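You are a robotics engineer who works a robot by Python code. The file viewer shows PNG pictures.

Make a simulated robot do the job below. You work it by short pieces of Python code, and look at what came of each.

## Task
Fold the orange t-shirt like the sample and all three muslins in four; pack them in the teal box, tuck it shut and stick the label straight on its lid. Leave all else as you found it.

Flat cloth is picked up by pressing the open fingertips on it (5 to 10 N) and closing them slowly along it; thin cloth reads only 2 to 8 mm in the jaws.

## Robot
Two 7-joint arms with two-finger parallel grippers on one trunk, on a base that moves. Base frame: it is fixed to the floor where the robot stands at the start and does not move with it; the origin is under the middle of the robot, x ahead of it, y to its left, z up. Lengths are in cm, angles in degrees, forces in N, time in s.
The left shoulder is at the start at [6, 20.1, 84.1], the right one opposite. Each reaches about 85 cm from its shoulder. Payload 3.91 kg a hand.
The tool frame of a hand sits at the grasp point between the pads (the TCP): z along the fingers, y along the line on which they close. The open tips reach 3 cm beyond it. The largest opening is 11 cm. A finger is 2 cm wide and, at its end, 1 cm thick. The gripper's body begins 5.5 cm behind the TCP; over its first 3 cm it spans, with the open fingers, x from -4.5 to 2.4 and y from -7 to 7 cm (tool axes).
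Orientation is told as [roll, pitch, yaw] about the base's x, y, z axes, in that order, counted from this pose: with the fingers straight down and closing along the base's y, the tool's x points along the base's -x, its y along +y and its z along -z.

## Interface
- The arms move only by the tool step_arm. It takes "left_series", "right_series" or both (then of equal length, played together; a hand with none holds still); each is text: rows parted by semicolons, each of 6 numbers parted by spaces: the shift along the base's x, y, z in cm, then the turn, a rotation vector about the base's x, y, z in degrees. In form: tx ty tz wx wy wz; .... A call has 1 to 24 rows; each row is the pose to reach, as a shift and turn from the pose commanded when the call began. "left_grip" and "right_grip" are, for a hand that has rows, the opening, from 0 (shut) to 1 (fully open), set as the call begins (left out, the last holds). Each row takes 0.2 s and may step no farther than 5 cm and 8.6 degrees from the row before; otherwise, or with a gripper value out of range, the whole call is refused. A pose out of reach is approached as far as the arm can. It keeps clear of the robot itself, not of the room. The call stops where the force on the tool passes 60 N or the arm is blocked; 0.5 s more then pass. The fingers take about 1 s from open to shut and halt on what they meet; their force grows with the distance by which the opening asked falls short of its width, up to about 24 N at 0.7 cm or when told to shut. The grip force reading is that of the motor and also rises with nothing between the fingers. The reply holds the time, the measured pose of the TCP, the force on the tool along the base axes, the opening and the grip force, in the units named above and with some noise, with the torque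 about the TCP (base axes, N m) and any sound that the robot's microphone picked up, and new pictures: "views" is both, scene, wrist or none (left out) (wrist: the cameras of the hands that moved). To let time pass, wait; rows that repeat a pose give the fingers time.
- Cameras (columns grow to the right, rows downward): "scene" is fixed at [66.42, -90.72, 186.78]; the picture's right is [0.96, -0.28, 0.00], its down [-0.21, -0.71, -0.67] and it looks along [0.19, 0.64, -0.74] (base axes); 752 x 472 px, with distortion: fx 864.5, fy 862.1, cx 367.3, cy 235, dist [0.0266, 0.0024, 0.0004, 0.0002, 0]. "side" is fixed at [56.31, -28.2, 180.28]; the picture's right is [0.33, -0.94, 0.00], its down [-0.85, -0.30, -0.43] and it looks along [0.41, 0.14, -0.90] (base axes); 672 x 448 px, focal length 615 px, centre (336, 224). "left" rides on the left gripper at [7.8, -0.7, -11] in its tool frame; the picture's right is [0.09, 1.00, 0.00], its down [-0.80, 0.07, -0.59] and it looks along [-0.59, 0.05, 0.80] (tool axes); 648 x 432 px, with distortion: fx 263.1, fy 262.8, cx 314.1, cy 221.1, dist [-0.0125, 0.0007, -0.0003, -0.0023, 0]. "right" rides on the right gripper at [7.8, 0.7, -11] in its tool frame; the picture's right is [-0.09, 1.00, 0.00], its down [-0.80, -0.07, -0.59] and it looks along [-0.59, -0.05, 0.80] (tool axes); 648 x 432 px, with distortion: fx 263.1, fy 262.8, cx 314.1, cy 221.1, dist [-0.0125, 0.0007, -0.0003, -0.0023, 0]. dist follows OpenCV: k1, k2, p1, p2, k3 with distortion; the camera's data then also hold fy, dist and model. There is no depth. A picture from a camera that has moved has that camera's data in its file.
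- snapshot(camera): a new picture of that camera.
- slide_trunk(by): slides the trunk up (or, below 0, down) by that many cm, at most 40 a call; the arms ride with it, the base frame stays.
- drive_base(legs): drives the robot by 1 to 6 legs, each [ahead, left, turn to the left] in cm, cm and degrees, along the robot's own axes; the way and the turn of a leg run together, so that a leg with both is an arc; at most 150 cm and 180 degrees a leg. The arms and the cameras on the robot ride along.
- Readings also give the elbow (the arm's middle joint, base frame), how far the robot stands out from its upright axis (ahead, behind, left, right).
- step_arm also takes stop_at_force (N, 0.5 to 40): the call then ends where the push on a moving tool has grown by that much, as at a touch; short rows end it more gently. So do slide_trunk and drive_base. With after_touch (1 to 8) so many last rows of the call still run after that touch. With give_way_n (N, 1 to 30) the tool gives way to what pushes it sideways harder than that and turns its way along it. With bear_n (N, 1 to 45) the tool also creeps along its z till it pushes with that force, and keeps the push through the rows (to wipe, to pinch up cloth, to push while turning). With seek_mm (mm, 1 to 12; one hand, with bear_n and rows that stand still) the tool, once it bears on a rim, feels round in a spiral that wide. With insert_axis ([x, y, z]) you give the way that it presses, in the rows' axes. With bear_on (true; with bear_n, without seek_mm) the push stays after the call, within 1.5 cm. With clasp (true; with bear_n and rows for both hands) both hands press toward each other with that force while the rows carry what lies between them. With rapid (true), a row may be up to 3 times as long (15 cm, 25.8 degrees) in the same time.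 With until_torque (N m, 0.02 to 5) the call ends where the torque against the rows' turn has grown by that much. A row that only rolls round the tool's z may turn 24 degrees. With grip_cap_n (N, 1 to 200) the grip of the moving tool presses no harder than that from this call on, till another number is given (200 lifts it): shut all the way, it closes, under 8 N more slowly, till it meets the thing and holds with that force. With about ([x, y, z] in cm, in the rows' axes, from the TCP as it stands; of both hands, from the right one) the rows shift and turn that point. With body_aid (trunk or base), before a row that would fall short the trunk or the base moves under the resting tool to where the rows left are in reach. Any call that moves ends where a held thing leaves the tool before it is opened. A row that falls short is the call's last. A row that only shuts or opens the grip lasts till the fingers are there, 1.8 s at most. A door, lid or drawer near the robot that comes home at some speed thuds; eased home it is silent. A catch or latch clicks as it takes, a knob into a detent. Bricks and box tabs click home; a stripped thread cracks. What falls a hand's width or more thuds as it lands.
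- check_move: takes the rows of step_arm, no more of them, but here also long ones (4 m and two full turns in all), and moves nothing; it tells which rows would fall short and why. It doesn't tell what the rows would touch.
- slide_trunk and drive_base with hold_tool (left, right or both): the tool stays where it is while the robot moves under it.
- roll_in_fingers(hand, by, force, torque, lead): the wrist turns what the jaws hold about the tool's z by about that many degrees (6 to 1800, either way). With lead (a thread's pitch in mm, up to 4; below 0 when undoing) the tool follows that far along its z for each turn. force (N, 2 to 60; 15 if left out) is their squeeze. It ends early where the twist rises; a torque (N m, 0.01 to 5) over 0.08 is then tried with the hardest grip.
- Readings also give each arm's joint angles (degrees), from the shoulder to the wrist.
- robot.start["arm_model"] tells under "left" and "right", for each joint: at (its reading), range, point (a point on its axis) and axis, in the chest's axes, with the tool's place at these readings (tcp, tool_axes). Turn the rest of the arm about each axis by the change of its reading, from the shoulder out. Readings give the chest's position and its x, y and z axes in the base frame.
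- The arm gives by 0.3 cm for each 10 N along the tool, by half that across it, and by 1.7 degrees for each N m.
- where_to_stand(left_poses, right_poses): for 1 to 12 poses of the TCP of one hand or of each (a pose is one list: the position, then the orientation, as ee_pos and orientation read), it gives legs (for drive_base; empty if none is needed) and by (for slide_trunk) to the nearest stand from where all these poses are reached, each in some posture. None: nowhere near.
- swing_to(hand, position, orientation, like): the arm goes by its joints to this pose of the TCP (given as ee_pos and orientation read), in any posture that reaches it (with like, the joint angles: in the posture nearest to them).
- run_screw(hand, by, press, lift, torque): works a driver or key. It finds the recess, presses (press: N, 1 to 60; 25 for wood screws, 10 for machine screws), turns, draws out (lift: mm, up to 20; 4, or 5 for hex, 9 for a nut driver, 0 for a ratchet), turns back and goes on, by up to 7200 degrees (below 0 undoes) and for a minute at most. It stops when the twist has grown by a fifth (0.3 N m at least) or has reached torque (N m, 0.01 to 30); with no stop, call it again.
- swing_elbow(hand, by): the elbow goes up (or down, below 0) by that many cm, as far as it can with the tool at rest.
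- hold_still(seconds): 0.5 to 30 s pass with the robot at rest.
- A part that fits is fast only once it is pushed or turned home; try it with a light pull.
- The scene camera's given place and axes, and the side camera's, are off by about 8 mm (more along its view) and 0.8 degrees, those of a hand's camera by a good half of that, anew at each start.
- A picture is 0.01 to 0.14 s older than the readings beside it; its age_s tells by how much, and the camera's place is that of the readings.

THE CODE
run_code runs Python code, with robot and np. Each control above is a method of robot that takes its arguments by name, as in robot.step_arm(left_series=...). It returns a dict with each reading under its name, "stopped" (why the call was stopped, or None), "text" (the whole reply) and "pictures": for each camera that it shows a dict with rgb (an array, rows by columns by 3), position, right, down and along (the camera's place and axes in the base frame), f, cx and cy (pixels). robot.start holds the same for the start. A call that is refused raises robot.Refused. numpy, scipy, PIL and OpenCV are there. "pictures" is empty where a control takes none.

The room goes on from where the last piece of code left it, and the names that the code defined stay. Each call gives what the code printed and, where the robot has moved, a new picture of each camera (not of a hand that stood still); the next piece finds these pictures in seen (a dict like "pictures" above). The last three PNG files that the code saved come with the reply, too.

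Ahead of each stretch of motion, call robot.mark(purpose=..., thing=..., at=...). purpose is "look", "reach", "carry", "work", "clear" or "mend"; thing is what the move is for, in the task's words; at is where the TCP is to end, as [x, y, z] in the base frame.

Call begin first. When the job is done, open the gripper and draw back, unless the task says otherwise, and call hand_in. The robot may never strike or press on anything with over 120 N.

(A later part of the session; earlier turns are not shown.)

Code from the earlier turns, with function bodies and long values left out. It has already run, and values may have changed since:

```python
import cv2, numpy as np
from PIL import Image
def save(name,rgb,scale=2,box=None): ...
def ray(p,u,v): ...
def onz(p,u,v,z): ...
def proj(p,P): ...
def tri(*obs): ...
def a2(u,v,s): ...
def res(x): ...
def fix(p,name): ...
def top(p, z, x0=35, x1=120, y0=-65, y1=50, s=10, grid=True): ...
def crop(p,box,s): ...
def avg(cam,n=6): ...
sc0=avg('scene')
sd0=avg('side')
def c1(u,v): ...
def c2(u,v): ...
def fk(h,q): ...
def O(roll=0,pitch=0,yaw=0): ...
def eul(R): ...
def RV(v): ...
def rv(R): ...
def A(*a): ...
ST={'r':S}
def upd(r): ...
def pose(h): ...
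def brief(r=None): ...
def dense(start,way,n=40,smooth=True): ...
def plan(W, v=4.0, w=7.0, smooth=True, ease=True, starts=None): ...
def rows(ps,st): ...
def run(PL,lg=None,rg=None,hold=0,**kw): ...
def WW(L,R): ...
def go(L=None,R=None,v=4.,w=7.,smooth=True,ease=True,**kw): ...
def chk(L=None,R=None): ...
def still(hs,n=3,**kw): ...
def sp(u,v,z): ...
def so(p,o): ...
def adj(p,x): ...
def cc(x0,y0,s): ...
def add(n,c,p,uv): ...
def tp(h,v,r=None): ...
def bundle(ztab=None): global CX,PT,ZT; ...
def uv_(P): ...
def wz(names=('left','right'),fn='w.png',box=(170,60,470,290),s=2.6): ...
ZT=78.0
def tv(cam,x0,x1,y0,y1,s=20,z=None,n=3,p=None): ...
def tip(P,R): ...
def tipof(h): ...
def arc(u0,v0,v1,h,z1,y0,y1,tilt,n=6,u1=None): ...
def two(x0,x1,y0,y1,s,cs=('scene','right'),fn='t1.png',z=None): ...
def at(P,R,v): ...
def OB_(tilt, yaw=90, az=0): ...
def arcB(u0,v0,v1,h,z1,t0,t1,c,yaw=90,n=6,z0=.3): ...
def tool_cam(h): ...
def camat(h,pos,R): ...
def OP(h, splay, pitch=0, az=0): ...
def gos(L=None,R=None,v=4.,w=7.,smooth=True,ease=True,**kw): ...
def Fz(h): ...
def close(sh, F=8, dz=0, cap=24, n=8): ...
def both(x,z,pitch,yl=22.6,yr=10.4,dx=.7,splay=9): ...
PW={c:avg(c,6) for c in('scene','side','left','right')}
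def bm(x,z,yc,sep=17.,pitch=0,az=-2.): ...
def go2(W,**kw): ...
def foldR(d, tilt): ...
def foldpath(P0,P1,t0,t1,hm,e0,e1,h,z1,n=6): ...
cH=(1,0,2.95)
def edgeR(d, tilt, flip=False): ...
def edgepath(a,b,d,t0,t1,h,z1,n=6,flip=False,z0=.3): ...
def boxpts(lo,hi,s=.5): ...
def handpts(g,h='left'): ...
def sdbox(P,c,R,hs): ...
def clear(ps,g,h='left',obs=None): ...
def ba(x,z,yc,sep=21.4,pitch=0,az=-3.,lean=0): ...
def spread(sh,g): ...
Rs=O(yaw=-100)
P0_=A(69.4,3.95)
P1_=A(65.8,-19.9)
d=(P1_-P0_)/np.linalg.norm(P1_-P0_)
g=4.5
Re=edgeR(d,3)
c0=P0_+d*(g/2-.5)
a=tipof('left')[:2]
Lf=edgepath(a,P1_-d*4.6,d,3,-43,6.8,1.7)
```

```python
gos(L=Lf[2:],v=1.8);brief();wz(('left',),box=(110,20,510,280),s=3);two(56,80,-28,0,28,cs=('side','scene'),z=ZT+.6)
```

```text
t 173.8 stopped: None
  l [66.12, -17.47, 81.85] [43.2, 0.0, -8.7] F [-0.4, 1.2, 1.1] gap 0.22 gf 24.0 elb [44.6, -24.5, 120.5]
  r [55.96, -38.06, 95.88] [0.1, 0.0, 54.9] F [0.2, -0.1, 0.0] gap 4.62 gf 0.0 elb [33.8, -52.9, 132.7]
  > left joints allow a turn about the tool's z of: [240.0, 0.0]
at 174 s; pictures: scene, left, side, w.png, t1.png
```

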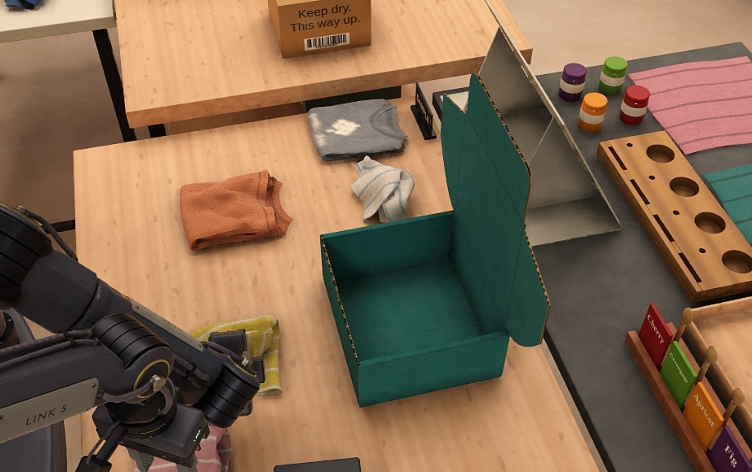

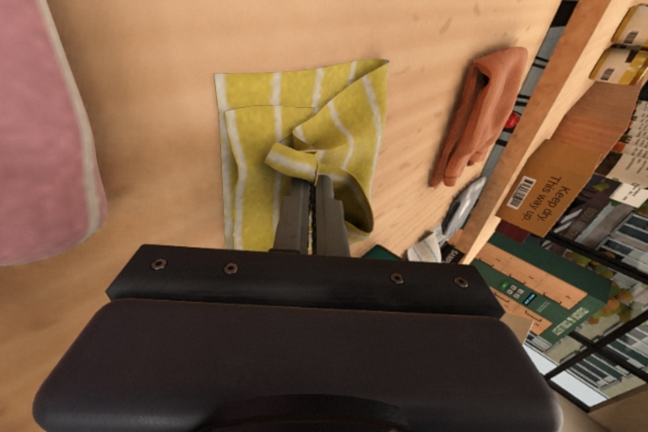

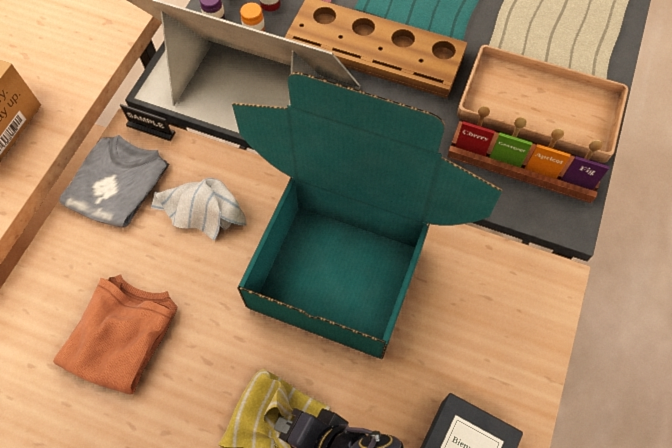

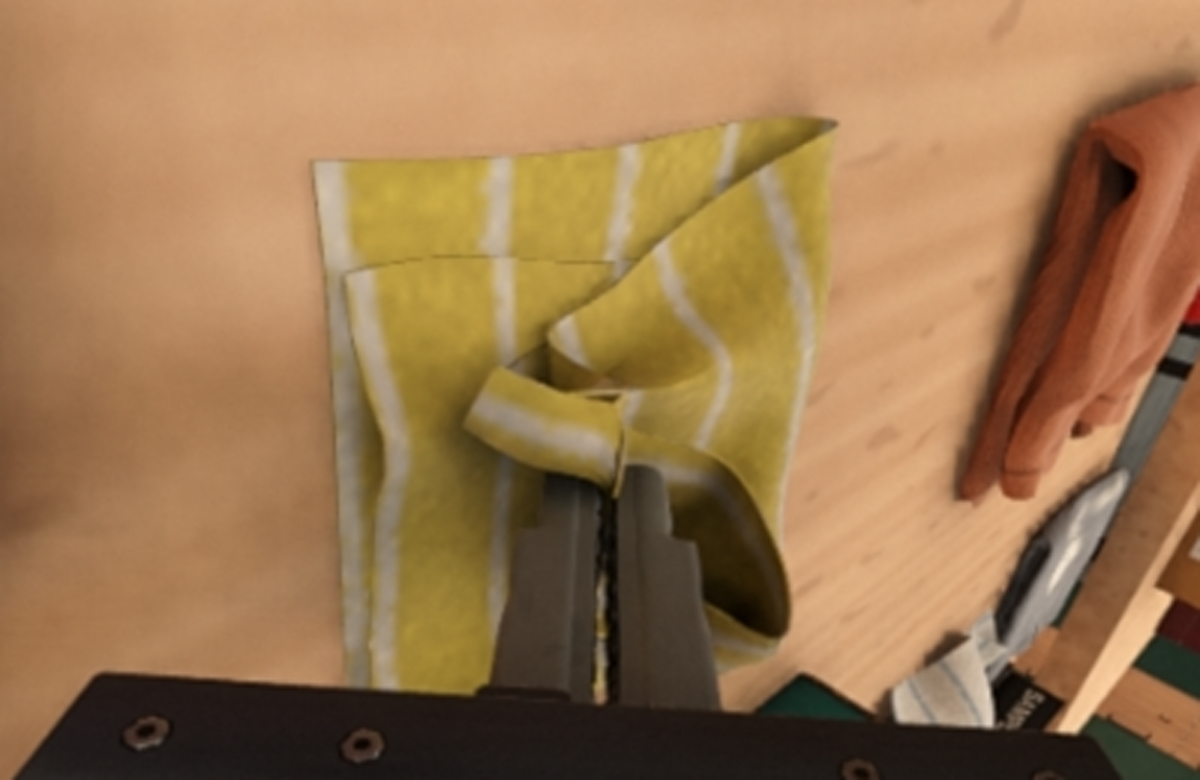

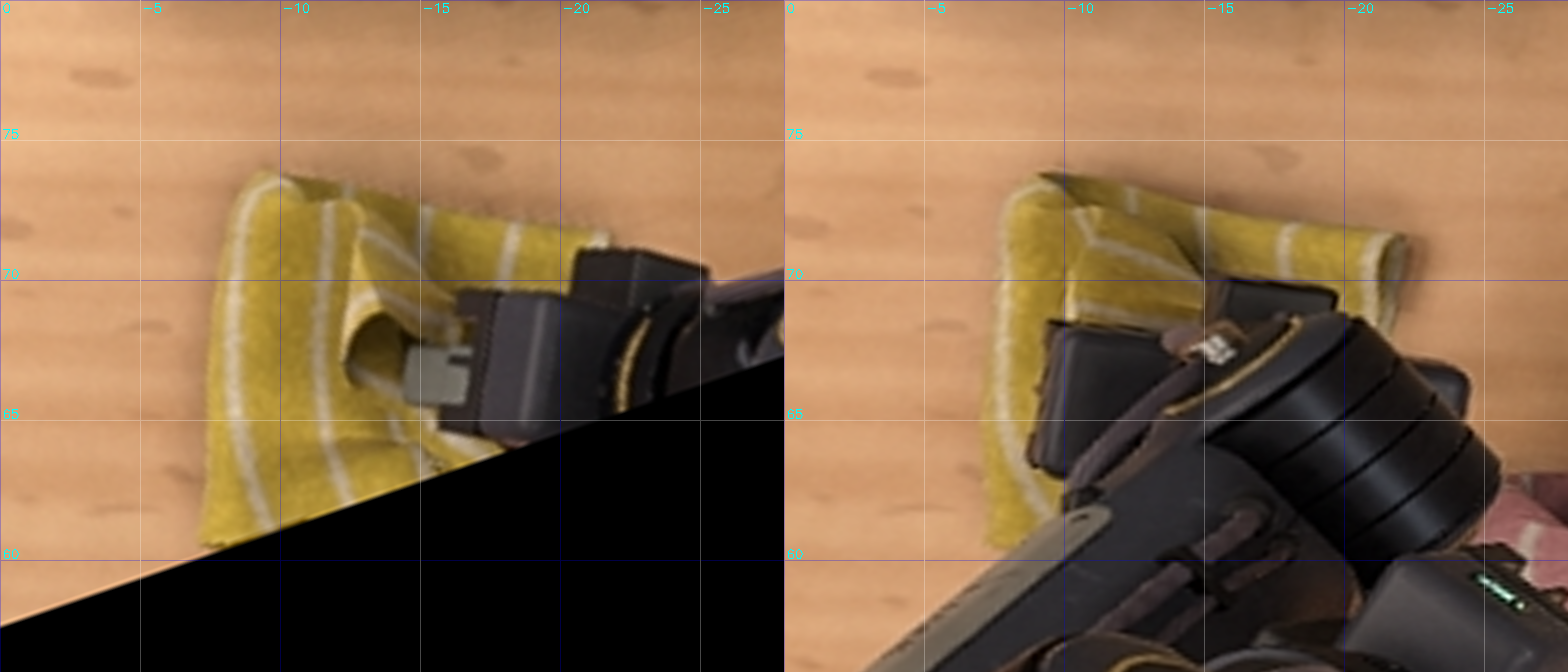

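```python
t=tipof('left');d3=np.r_[d,0]
robot.mark(purpose='clear',thing='yellow muslin',at=list(t+d3*3+A(0,0,11)))
go(L=[tip(t+d3*.6+A(0,0,.9),edgeR(d,-40))],lg=2.6,hold=2,v=1.2)
gos(L=[tip(t+d3*2.2+A(0,0,.7),edgeR(d,-25)),tip(t+d3*5+A(0,0,.7),edgeR(d,-15)),tip(t+d3*6+A(0,0,3.2),edgeR(d,-10)),tip(t+d3*1.5+A(1.5,0,8),edgeR(d,-3))],v=1.6);brief()
wz(('left',),box=(200,20,600,280),s=3);two(56,80,-28,0,28,cs=('left','scene'),z=ZT+.6)
```

```text
t 177.4 stopped: None
  l [67.66, -17.0, 90.73] [2.9, 0.2, -8.8] F [0.0, -0.1, -0.3] gap 2.62 gf 0.2 elb [45.4, -6.6, 130.3]
  r [55.96, -38.01, 95.89] [0.1, 0.0, 54.9] F [0.2, -0.1, -0.2] gap 4.62 gf 0.1 elb [33.7, -52.9, 132.7]
  > left joints allow a turn about the tool's z of: [220.0, -210.0]
at 177 s; pictures: scene, left, side, w.png, t1.png
```

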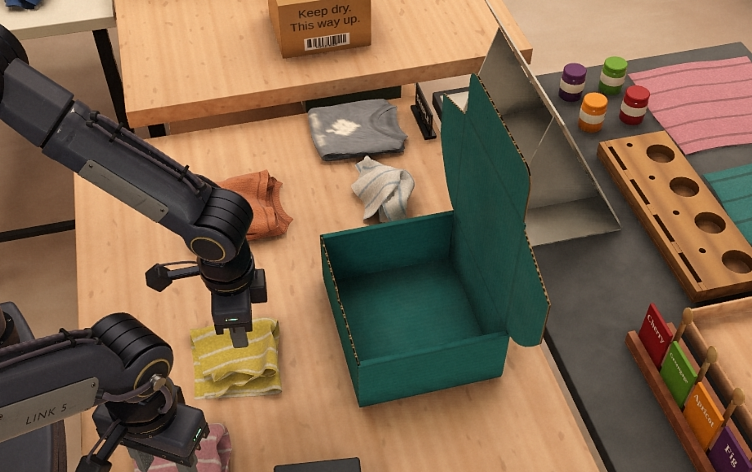

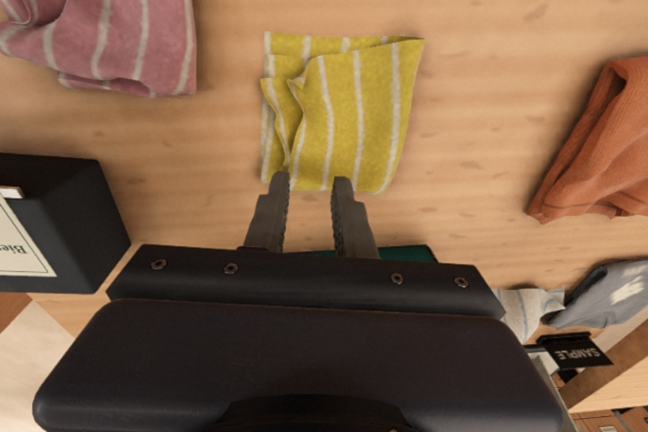

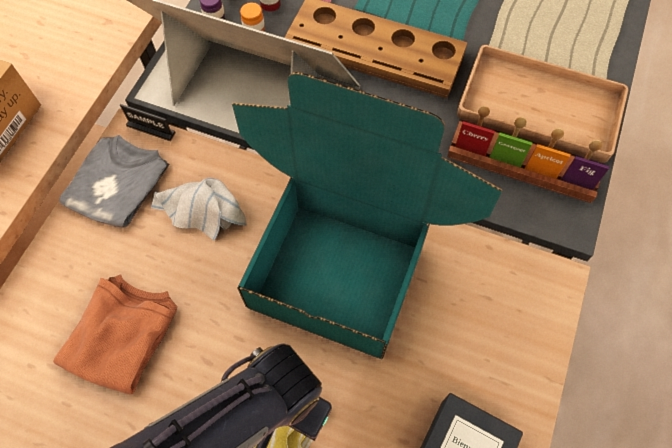

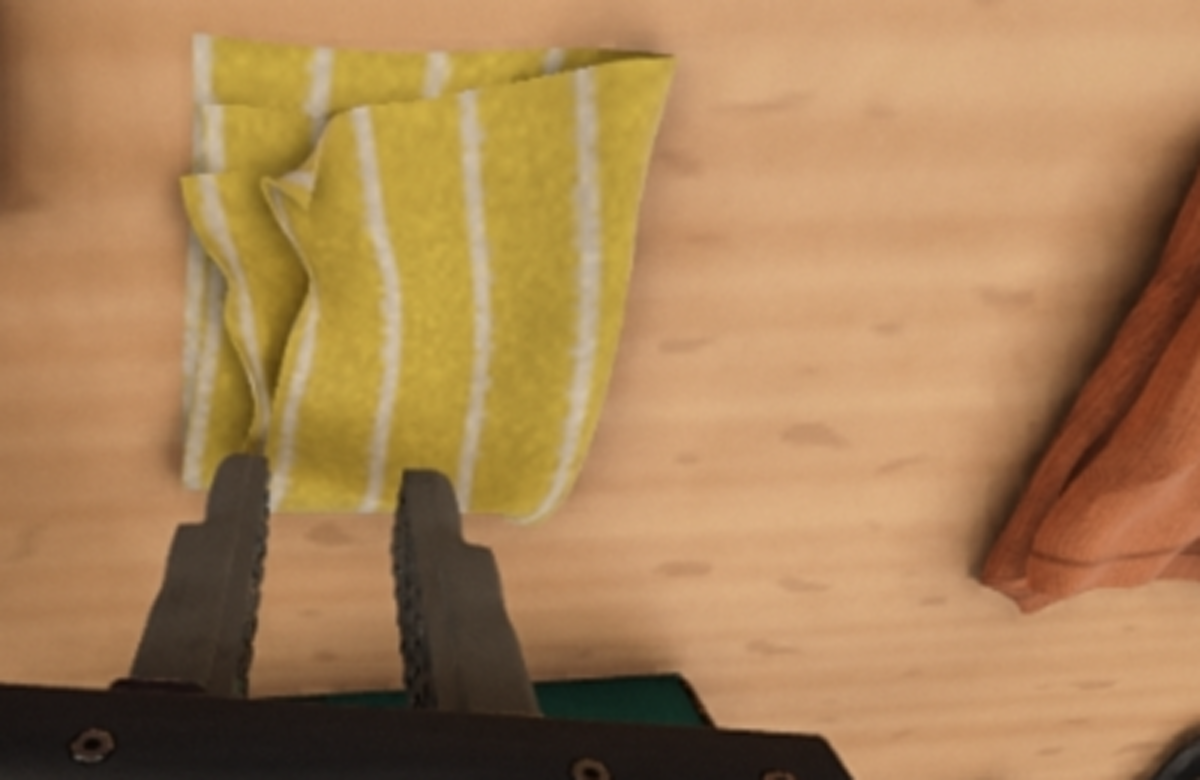

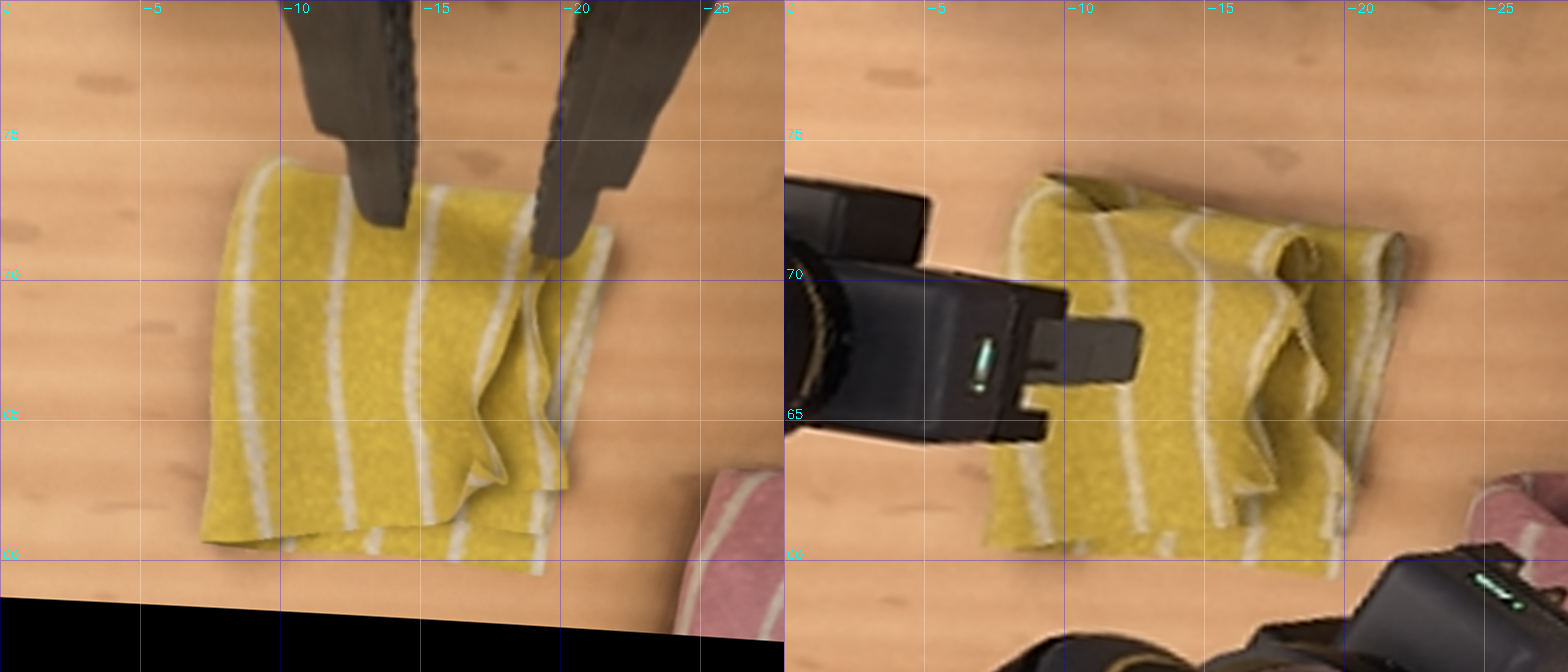

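```python
SCc=fix(sc0,'scene');SDc=fix(sd0,'side');Rw_=fix(PW['right'],'right');Lw_=fix(PW['left'],'left')
fr_=cc(45,40,6);fl_=cc(385,120,7)
pts={'A':[(SCc,*c1(660,974)),(SDc,*c2(988,721)),(Rw_,*fr_(797,366))],
'D':[(SDc,*c2(1179,632)),(Rw_,*fr_(342,68))],
'B':[(SCc,*c1(596,596)),(SDc,*c2(609,524)),(Rw_,*fr_(985,1010)),(Lw_,*fl_(436,118))],
'peakB':[(SCc,*c1(677,531)),(SDc,*c2(630,432)),(Rw_,*fr_(850,1063)),(Lw_,*fl_(630,180))],
's2':[(SCc,*c1(664,905)),(SDc,*c2(918,668)),(Rw_,*fr_(820,533))],
's3':[(SCc,*c1(622,820)),(SDc,*c2(834,651)),(Rw_,*fr_(890,680))],
's4':[(SCc,*c1(570,742)),(SDc,*c2(742,635)),(Rw_,*fr_(962,820))],
's5':[(SDc,*c2(720,583)),(Rw_,*fr_(940,857)),(Lw_,*fl_(290,347))],
's6':[(SDc,*c2(672,503)),(Rw_,*fr_(890,970)),(Lw_,*fl_(485,287))],
'mid':[(SDc,*c2(1022,560)),(Rw_,*fr_(370,490))],
'under':[(SDc,*c2(1045,657)),(Rw_,*fr_(618,318))]}
WP={}
for n,o in pts.items():
    X,e=tri(*o);WP[n]=X;print(n,X,e)
print('C?',onz(Lw_,*fl_(592,130),ZT+.15))
```

```text
A [92.72  8.09 78.13] [0.06, 0.16, 0.13]
D [97.6   3.8  77.71] [0.06, 0.06]
B [94.85 21.75 78.33] [0.12, 0.13, 0.19, 0.15]
peakB [97.22 21.75 80.  ] [0.15, 0.22, 0.13, 0.15]
s2 [93.73 10.92 77.76] [0.16, 0.13, 0.19]
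s3 [93.22 13.31 78.57] [0.09, 0.12, 0.21]
s4 [92.56 15.83 79.28] [0.19, 0.07, 0.26]
s5 [94.08 17.55 78.48] [0.12, 0.07, 0.11]
s6 [95.77 19.66 79.61] [0.05, 0.17, 0.15]
mid [96.02  7.37 83.31] [0.09, 0.09]
under [95.46  7.38 77.7 ] [0.07, 0.07]
C? [97.53 21.56 78.09]
at 177 s; pictures: none, as the robot has not moved
```

```python
robot.mark(purpose='reach',thing='white muslin, near corner',at=[93.6,10.9,83])
upd(robot.drive_base(legs=[[1.0,26,0]]));brief();print(ST['r']['robot x, y, heading'])
Ra=O(pitch=-27,yaw=0);pA=A(94.5,10.9)
Lw=[at((84,11,ZT+11),O(pitch=-20),cH),at((pA[0]-1.2,pA[1],ZT+4.5),Ra,cH)]
gos(L=Lw,lg=4.2);brief();wz(('left',),box=(160,80,470,280),s=4)
```

```text
t 179.3 stopped: None
  l [68.58, 8.77, 90.7] [3.0, 0.2, -8.7] F [0.1, -0.1, -0.1] gap 2.62 gf 0.0 elb [46.3, 19.2, 130.3]
  r [56.95, -12.24, 95.87] [0.1, 0.0, 55.0] F [0.1, -0.4, 0.1] gap 4.62 gf 0.1 elb [34.8, -27.1, 132.7]
[24.55, 4.08, 0.3]
t 181.4 stopped: None
  l [92.82, 11.01, 85.49] [0.0, -26.8, 0.0] F [-0.1, -0.3, 0.1] gap 4.21 gf 0.0 elb [57.2, 17.1, 119.9]
  r [56.93, -12.12, 95.89] [0.1, 0.0, 55.0] F [0.1, -0.3, 0.0] gap 4.62 gf 0.0 elb [34.7, -27.1, 132.7]
  > left joints allow a turn about the tool's z of: [220.0, -190.0]
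at 181 s; pictures: scene, right, left, side, w.png
```

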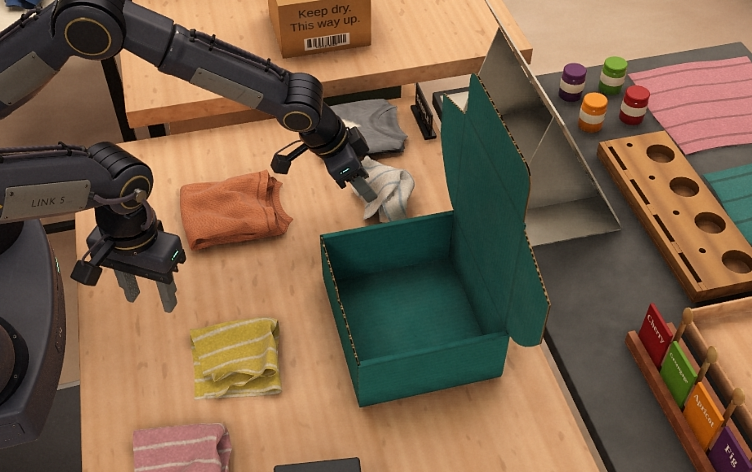

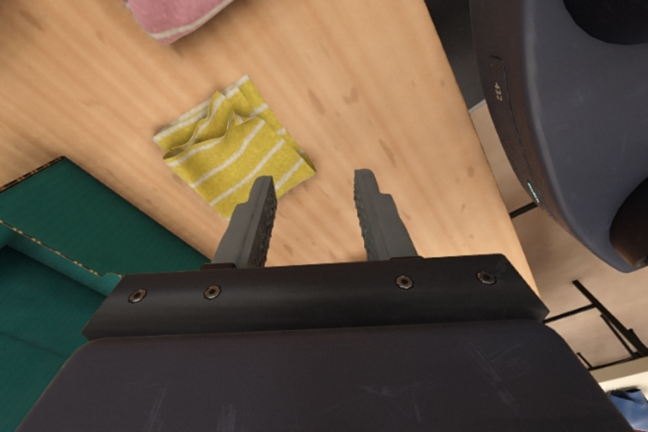

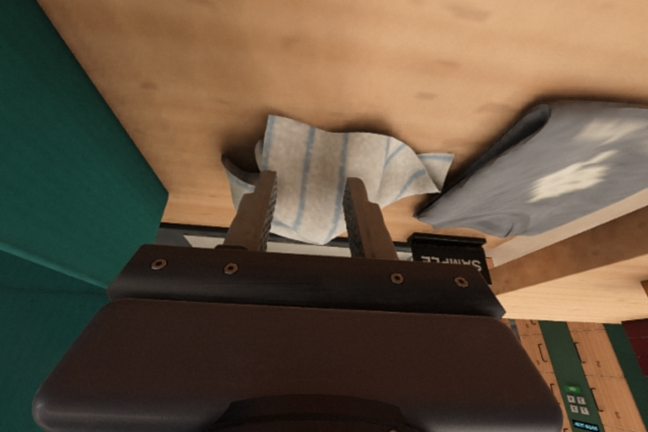

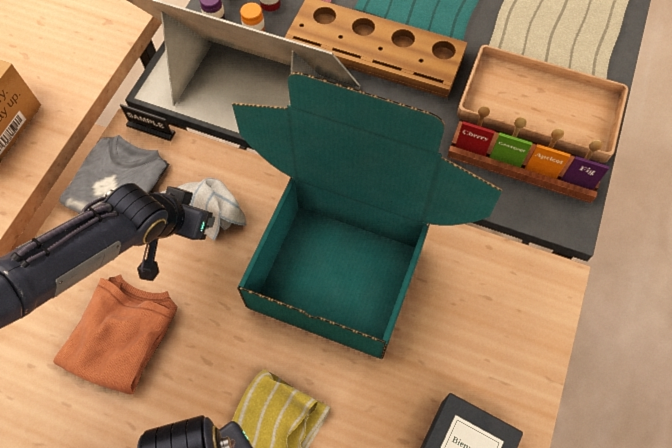

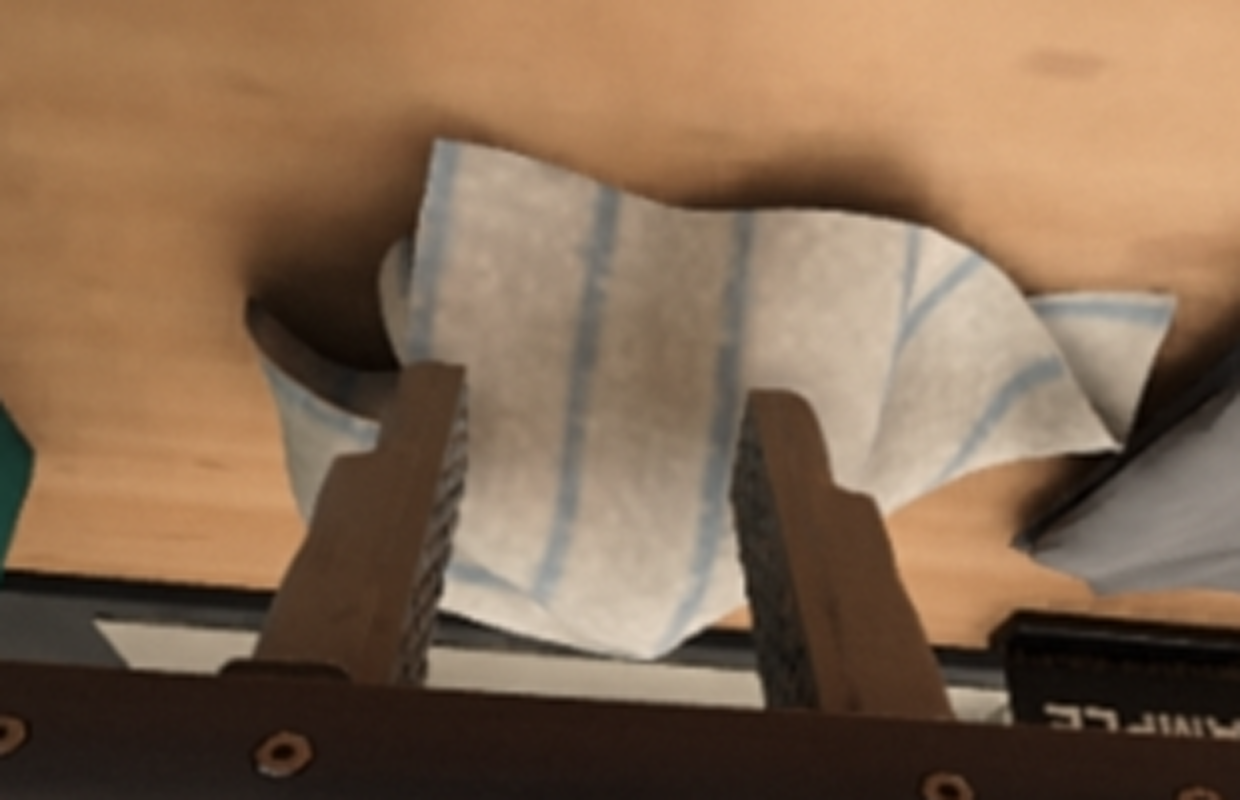

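```python
pA=A(94.3,10.9)
go(L=[at((*pA,ZT+1.5),Ra,cH),at((*pA,ZT+.5),Ra,cH),at((*pA,ZT-.12),Ra,cH)],v=.9,hold=2);brief()
close({'left':(0,0)},F=7.5,n=9);brief()
robot.mark(purpose='carry',thing='white muslin',at=[88,12,95])
gos(L=[at((93.5,11,ZT+5),Ra,cH),at((90,11.5,ZT+14),Ra,cH)],v=2.2,lg=0,grip_cap_n=200);brief()
Image.fromarray(np.hstack([crop(avg('scene',3),(290,80,460,250),5),crop(avg('side',3),(110,120,280,290),5)])).save('c1.png')
```

```text
t 183.3 stopped: None
  l [93.93, 10.86, 81.26] [-0.1, -27.4, 0.0] F [-0.9, -0.4, 5.2] gap 4.21 gf 0.0 elb [59.0, 16.5, 116.8]
  r [56.93, -12.13, 95.88] [0.1, 0.0, 55.0] F [0.2, -0.3, -0.2] gap 4.62 gf 0.0 elb [34.7, -27.1, 132.7]
  > left joints allow a turn about the tool's z of: [220.0, -190.0]
t 190.1 stopped: None
  l [93.91, 10.8, 81.25] [-0.2, -27.8, -0.1] F [-0.4, -1.5, 6.6] gap 0.34 gf 6.7 elb [58.9, 16.5, 116.9]
  r [56.94, -12.14, 95.89] [0.1, 0.0, 55.0] F [0.1, -0.3, -0.1] gap 4.62 gf 0.0 elb [34.7, -27.1, 132.7]
  > left joints allow a turn about the tool's z of: [220.0, -190.0]
t 192.3 stopped: None
  l [89.5, 11.6, 94.68] [0.3, -26.4, 0.2] F [-0.3, -0.4, -0.2] gap 0.32 gf 6.3 elb [52.5, 18.6, 125.7]
  r [56.96, -12.12, 95.89] [0.1, 0.0, 55.0] F [-0.1, -0.3, 0.1] gap 4.62 gf 0.1 elb [34.7, -27.1, 132.7]
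  > left joints allow a turn about the tool's z of: [220.0, -190.0]
at 193 s; pictures: scene, left, side, c1.png
```

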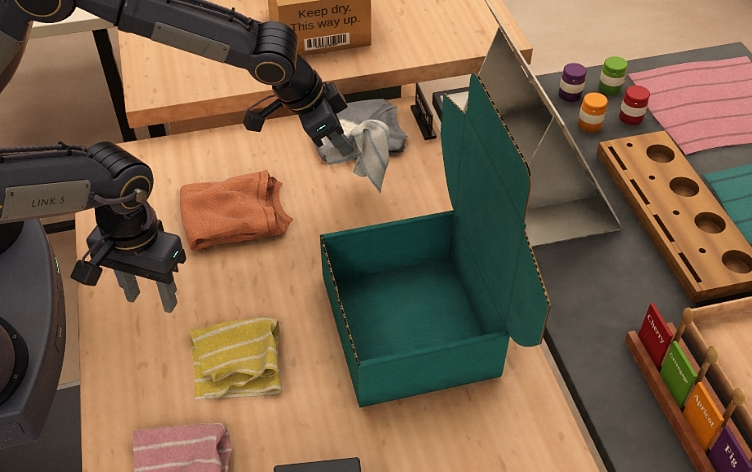

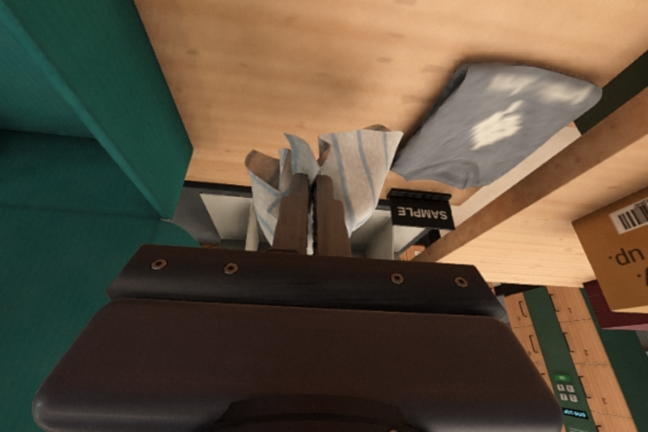

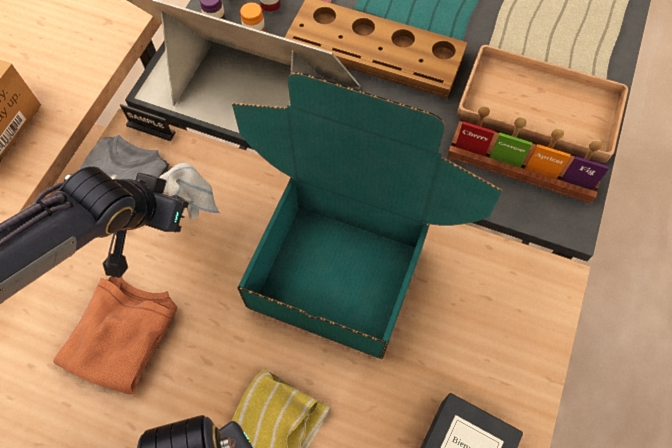

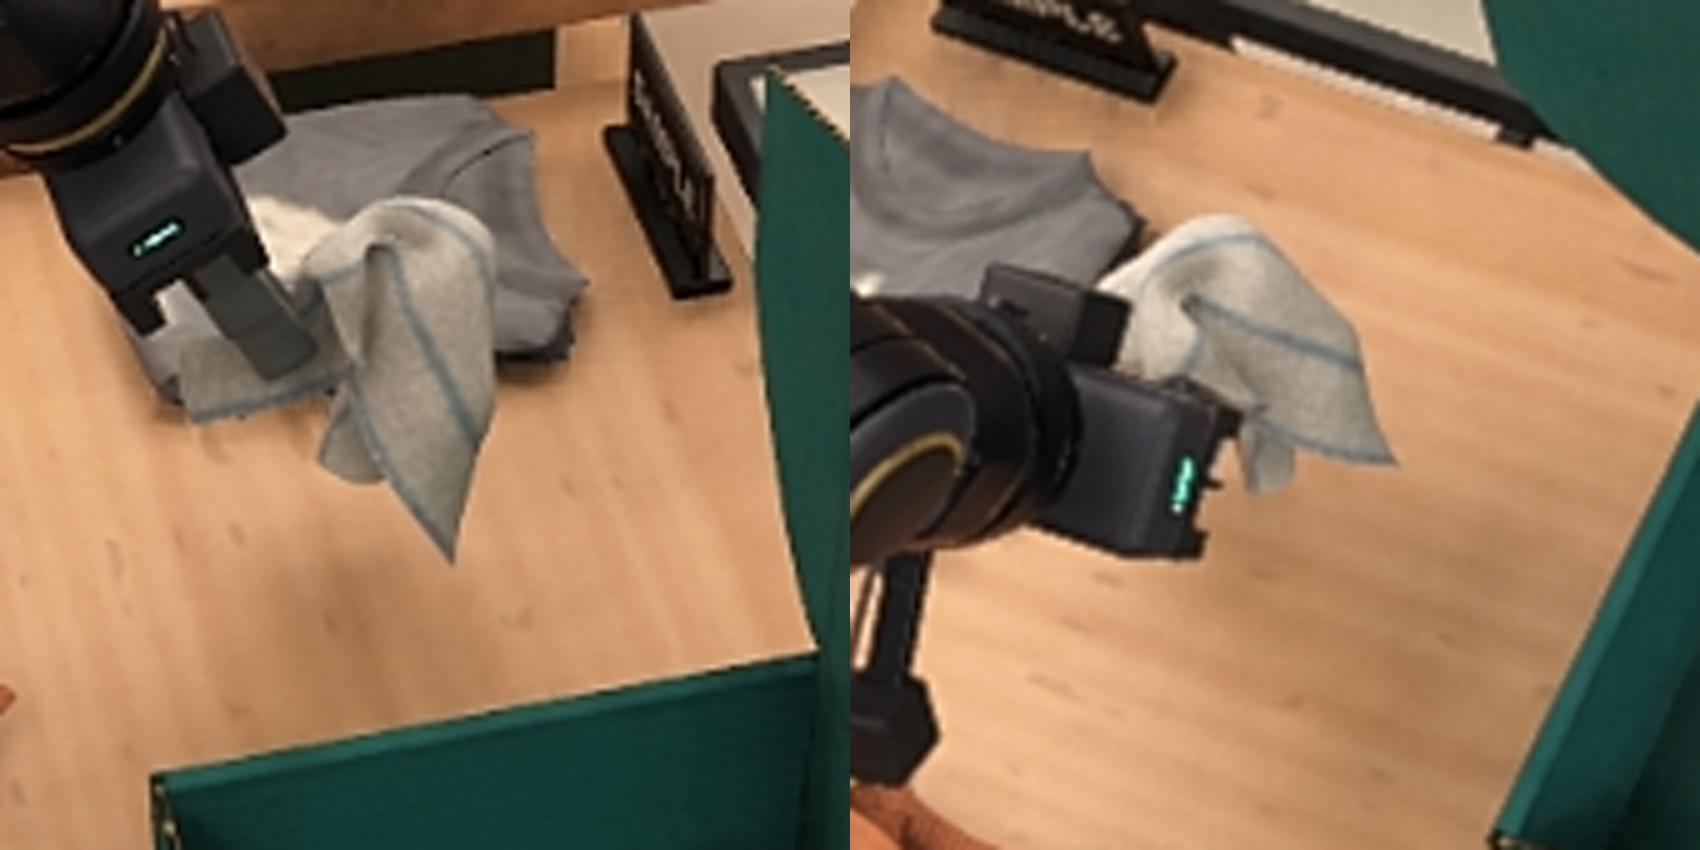

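```python
PB={c:fix(avg(c,4),c) for c in('scene','side','left','right')}
fs=cc(290,80,5);fd=lambda u,v:cc(110,120,5)(u-850,v)
for n,o in {'D':[(PB['scene'],*fs(453,564)),(PB['side'],*fd(1398,465))],'s2':[(PB['scene'],*fs(480,440)),(PB['side'],*fd(1362,366))],
  'mid':[(PB['scene'],*fs(350,375)),(PB['side'],*fd(1250,425))],'s2top':[(PB['scene'],*fs(383,243)),(PB['side'],*fd(1187,298))]}.items():
    X,e=tri(*o);WP[n]=X;print(n,X,e,X-tipof('left'))
Image.fromarray(crop(PB['left'],(230,105,430,265),6)).save('c1.png')
```

```text
D [95.25  6.72 85.22] [0.01, 0.01] [ 4.42 -4.9  -6.78]
s2 [96.48  7.75 89.62] [0.02, 0.02] [ 5.64 -3.87 -2.37]
mid [92.45  9.43 91.95] [0.13, 0.13] [ 1.61 -2.19 -0.04]
s2top [94.42 11.78 95.27] [0.05, 0.05] [3.58 0.16 3.28]
at 193 s; pictures: c1.png
```

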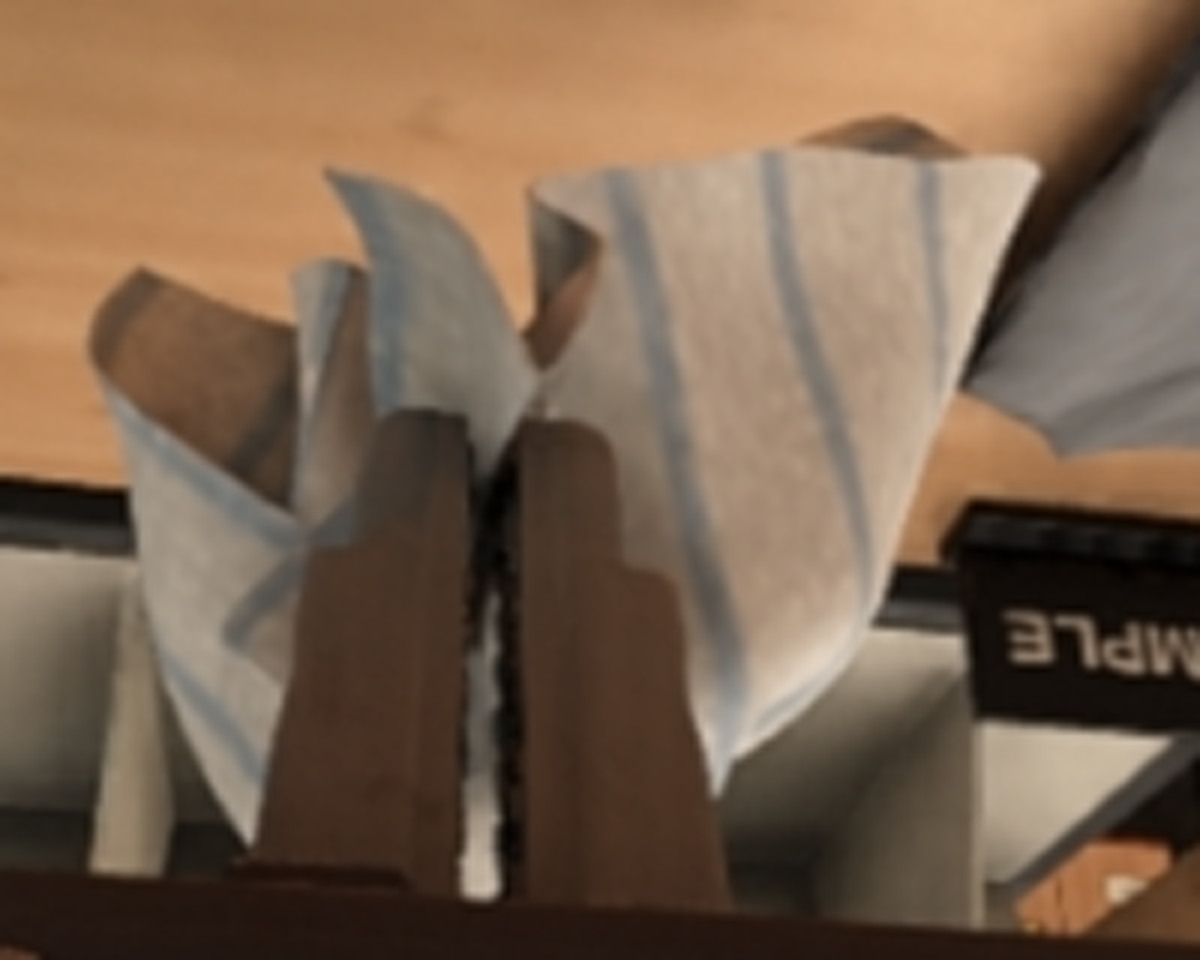

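```python
RLh=O(pitch=-27,yaw=-90)
Lw=[tip((84,12,ZT+22),O(pitch=-27,yaw=-35)),tip((73,12,ZT+25),RLh)]
RRh=OB_(88,90)
Rw=[tip((62,-8,ZT+17),OB_(45,75)),tip((68,-1,ZT+20),RRh)]
robot.mark(purpose='carry',thing='white muslin, offer its free corner to the right hand',at=list(Lw[-1][0]))
gos(Lw,Rw,rg=5,w=7,v=3);brief()
PB={c:fix(avg(c,4),c) for c in('scene','side','left','right')}
Image.fromarray(np.hstack([crop(PB['scene'],(160,60,330,230),5),crop(PB['side'],(50,230,220,400),5)])).save('c1.png')
Image.fromarray(np.hstack([crop(PB['left'],(220,100,430,270),4),crop(PB['right'],(210,100,420,270),4)])).save('c2.png')
```

```text
t 196.9 stopped: None
  l [72.99, 13.39, 105.59] [-0.1, -27.2, -89.9] F [-0.2, -1.1, -0.8] gap 0.31 gf 5.7 elb [44.4, 34.1, 130.1]
  r [67.97, -4.06, 98.07] [5.3, -88.0, 84.8] F [0.1, -0.1, -0.3] gap 5.03 gf 0.1 elb [49.0, -35.7, 121.2]
  > left joints allow a turn about the tool's z of: [140.0, -290.0]
  > right joints allow a turn about the tool's z of: [320.0, -120.0]
at 197 s; pictures: scene, right, left, side, c1.png, c2.png
```

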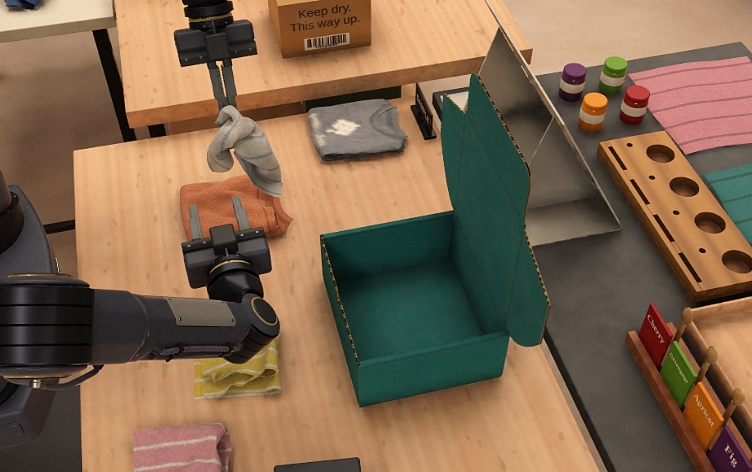

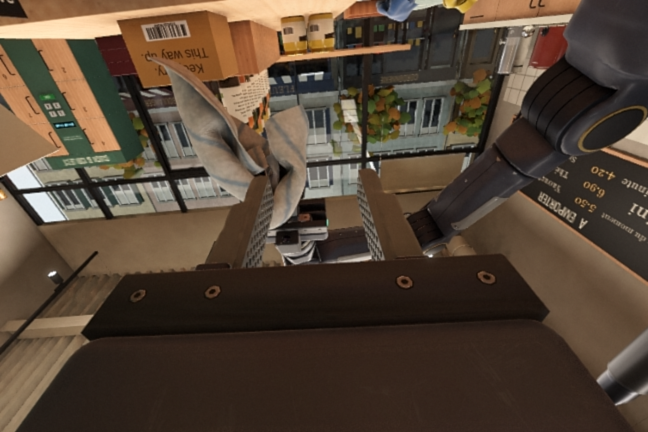

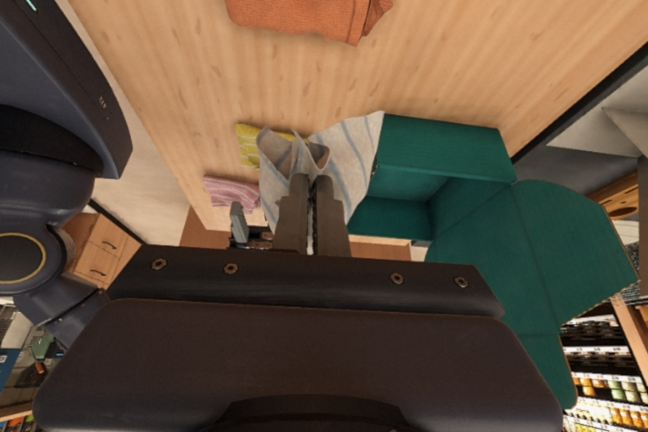

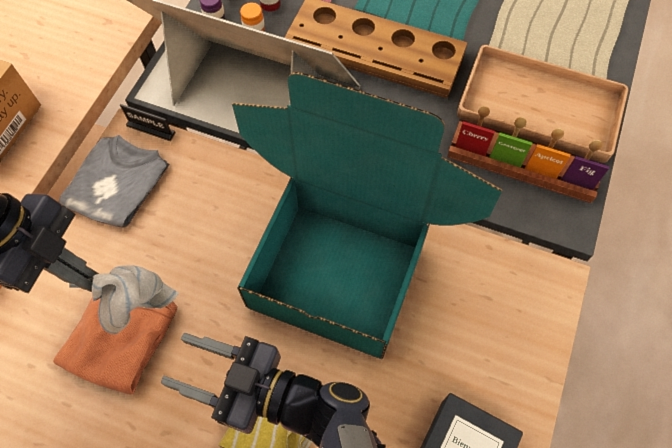

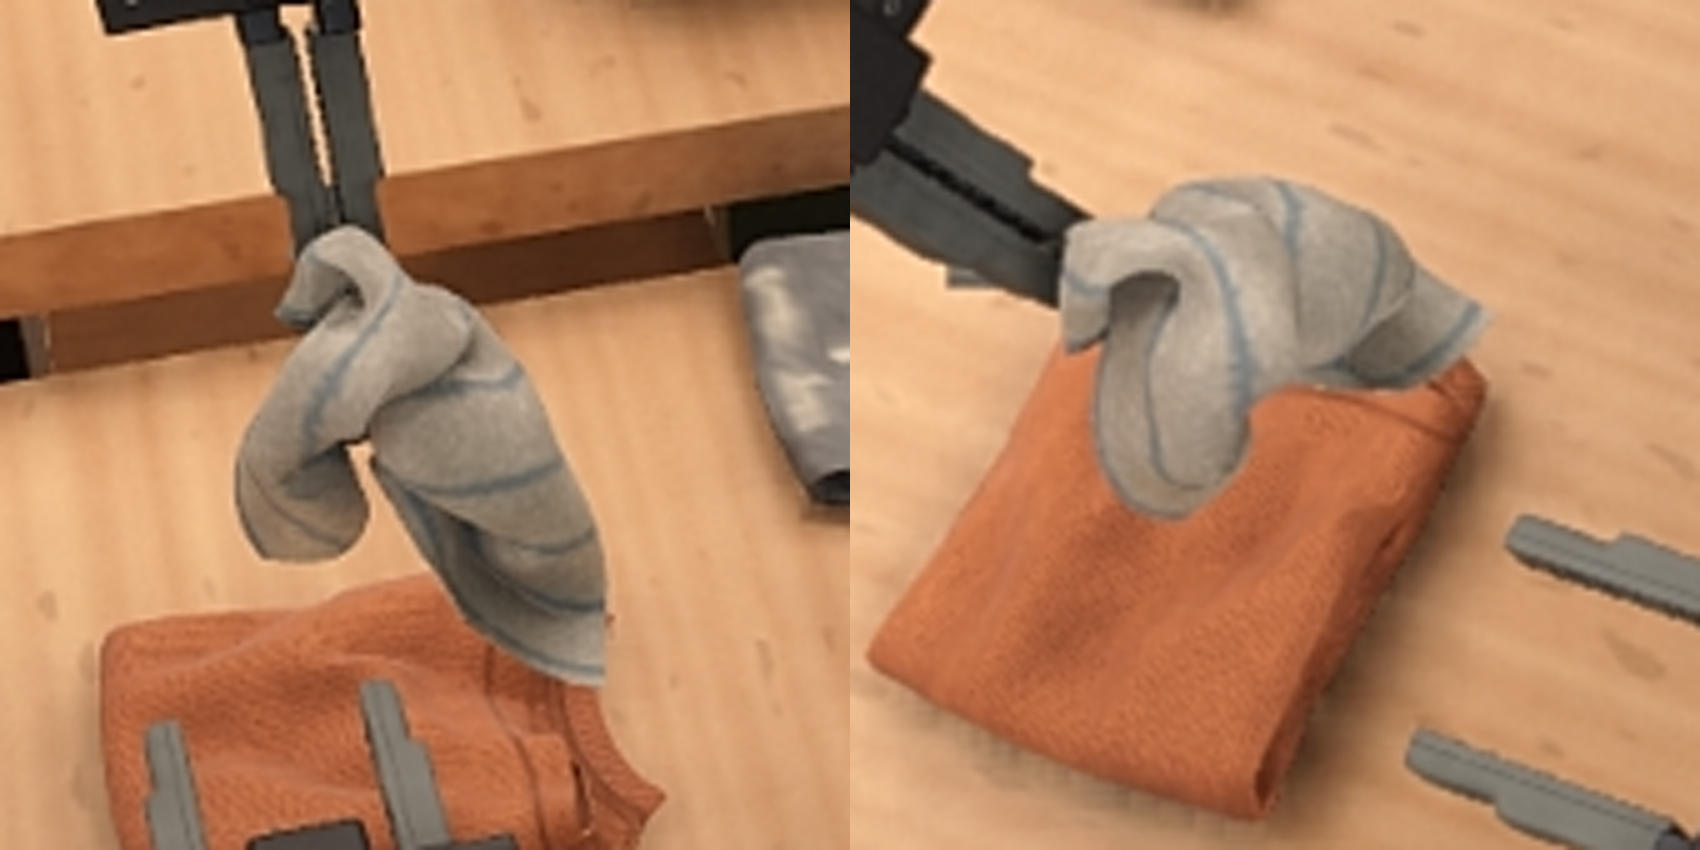

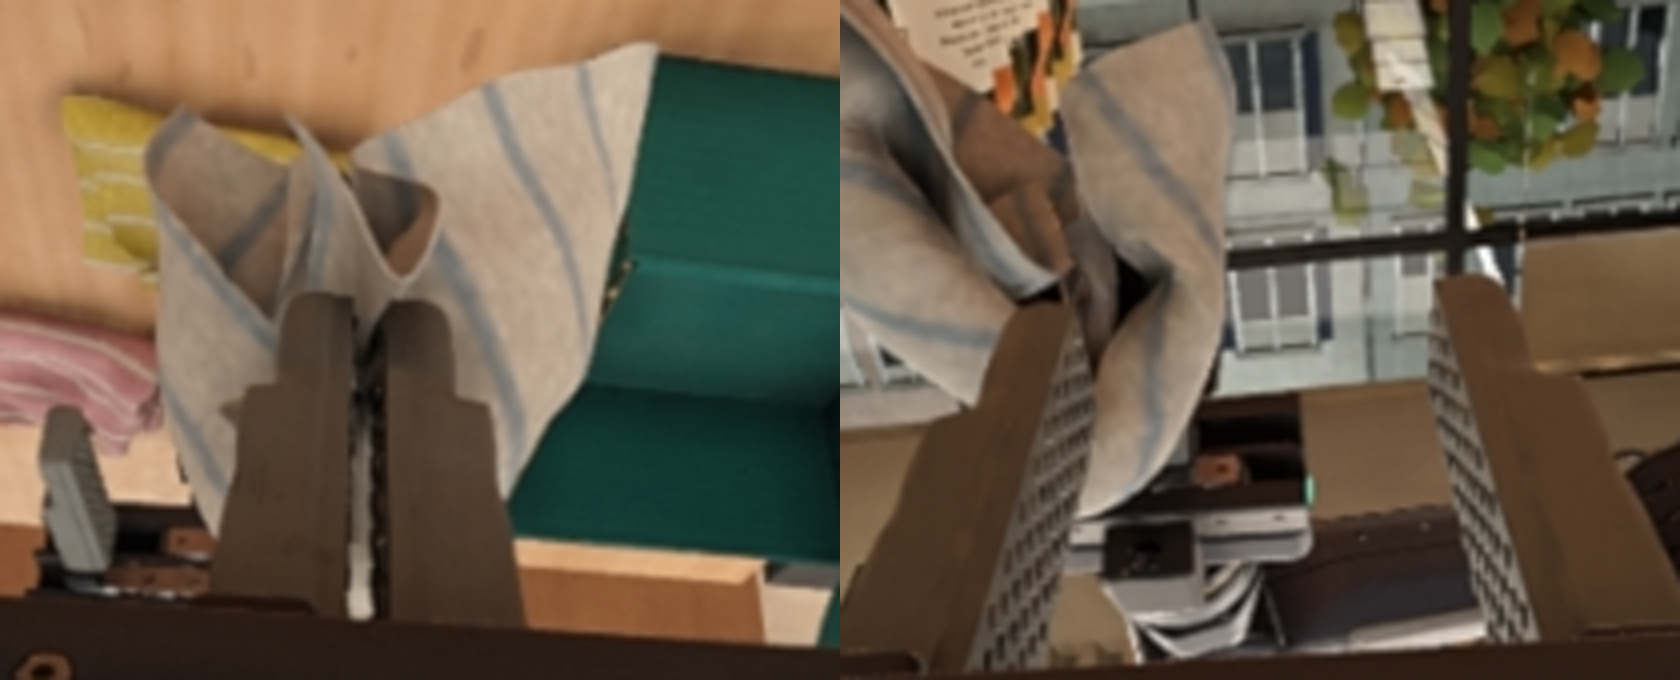

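```python
fs=cc(160,60,5);fd=lambda u,v:cc(50,230,5)(u-850,v);fl=cc(220,100,4);fr=lambda u,v:cc(210,100,4)(u-840,v)
for n,o in {'D':[(PB['left'],*fl(185,105)),(PB['right'],*fr(1198,20))],'Dsc':[(PB['left'],*fl(185,105)),(PB['right'],*fr(1198,20)),(PB['scene'],*fs(263,556))],
 'Ds2':[(PB['left'],*fl(287,190)),(PB['right'],*fr(1068,90))],
 'E':[(PB['scene'],*fs(604,686)),(PB['side'],*fd(1494,315))],'E3':[(PB['scene'],*fs(604,686)),(PB['side'],*fd(1494,315)),(PB['right'],153,57)],
 'Eedge':[(PB['scene'],*fs(500,650)),(PB['side'],*fd(1420,385))],'Es2':[(PB['scene'],*fs(604,607)),(PB['side'],*fd(1408,298))],
 'A':[(PB['left'],*fl(287,115)),(PB['side'],*fd(946,285))]}.items():
    X,e=tri(*o);WP[n]=X;print(n,X,e)
print(tipof('left'))
Image.fromarray(crop(PB['right'],(140,40,330,250),5)).save('c1.png')
```

```text
D [68.97  8.98 95.16] [0.07, 0.07]
Dsc [68.96  8.99 95.17] [0.07, 0.08, 0.01]
Ds2 [71.43  7.22 95.86] [0.3, 0.3]
E [78.43  5.16 90.49] [0.0, 0.0]
E3 [78.29  5.16 90.62] [0.16, 0.12, 0.27]
Eedge [75.32  5.58 92.49] [0.09, 0.09]
Es2 [78.53  7.85 91.02] [0.58, 0.58]
A [ 71.62  15.42 101.71] [0.04, 0.04]
[ 72.99  12.02 102.92]
at 197 s; pictures: c1.png
```

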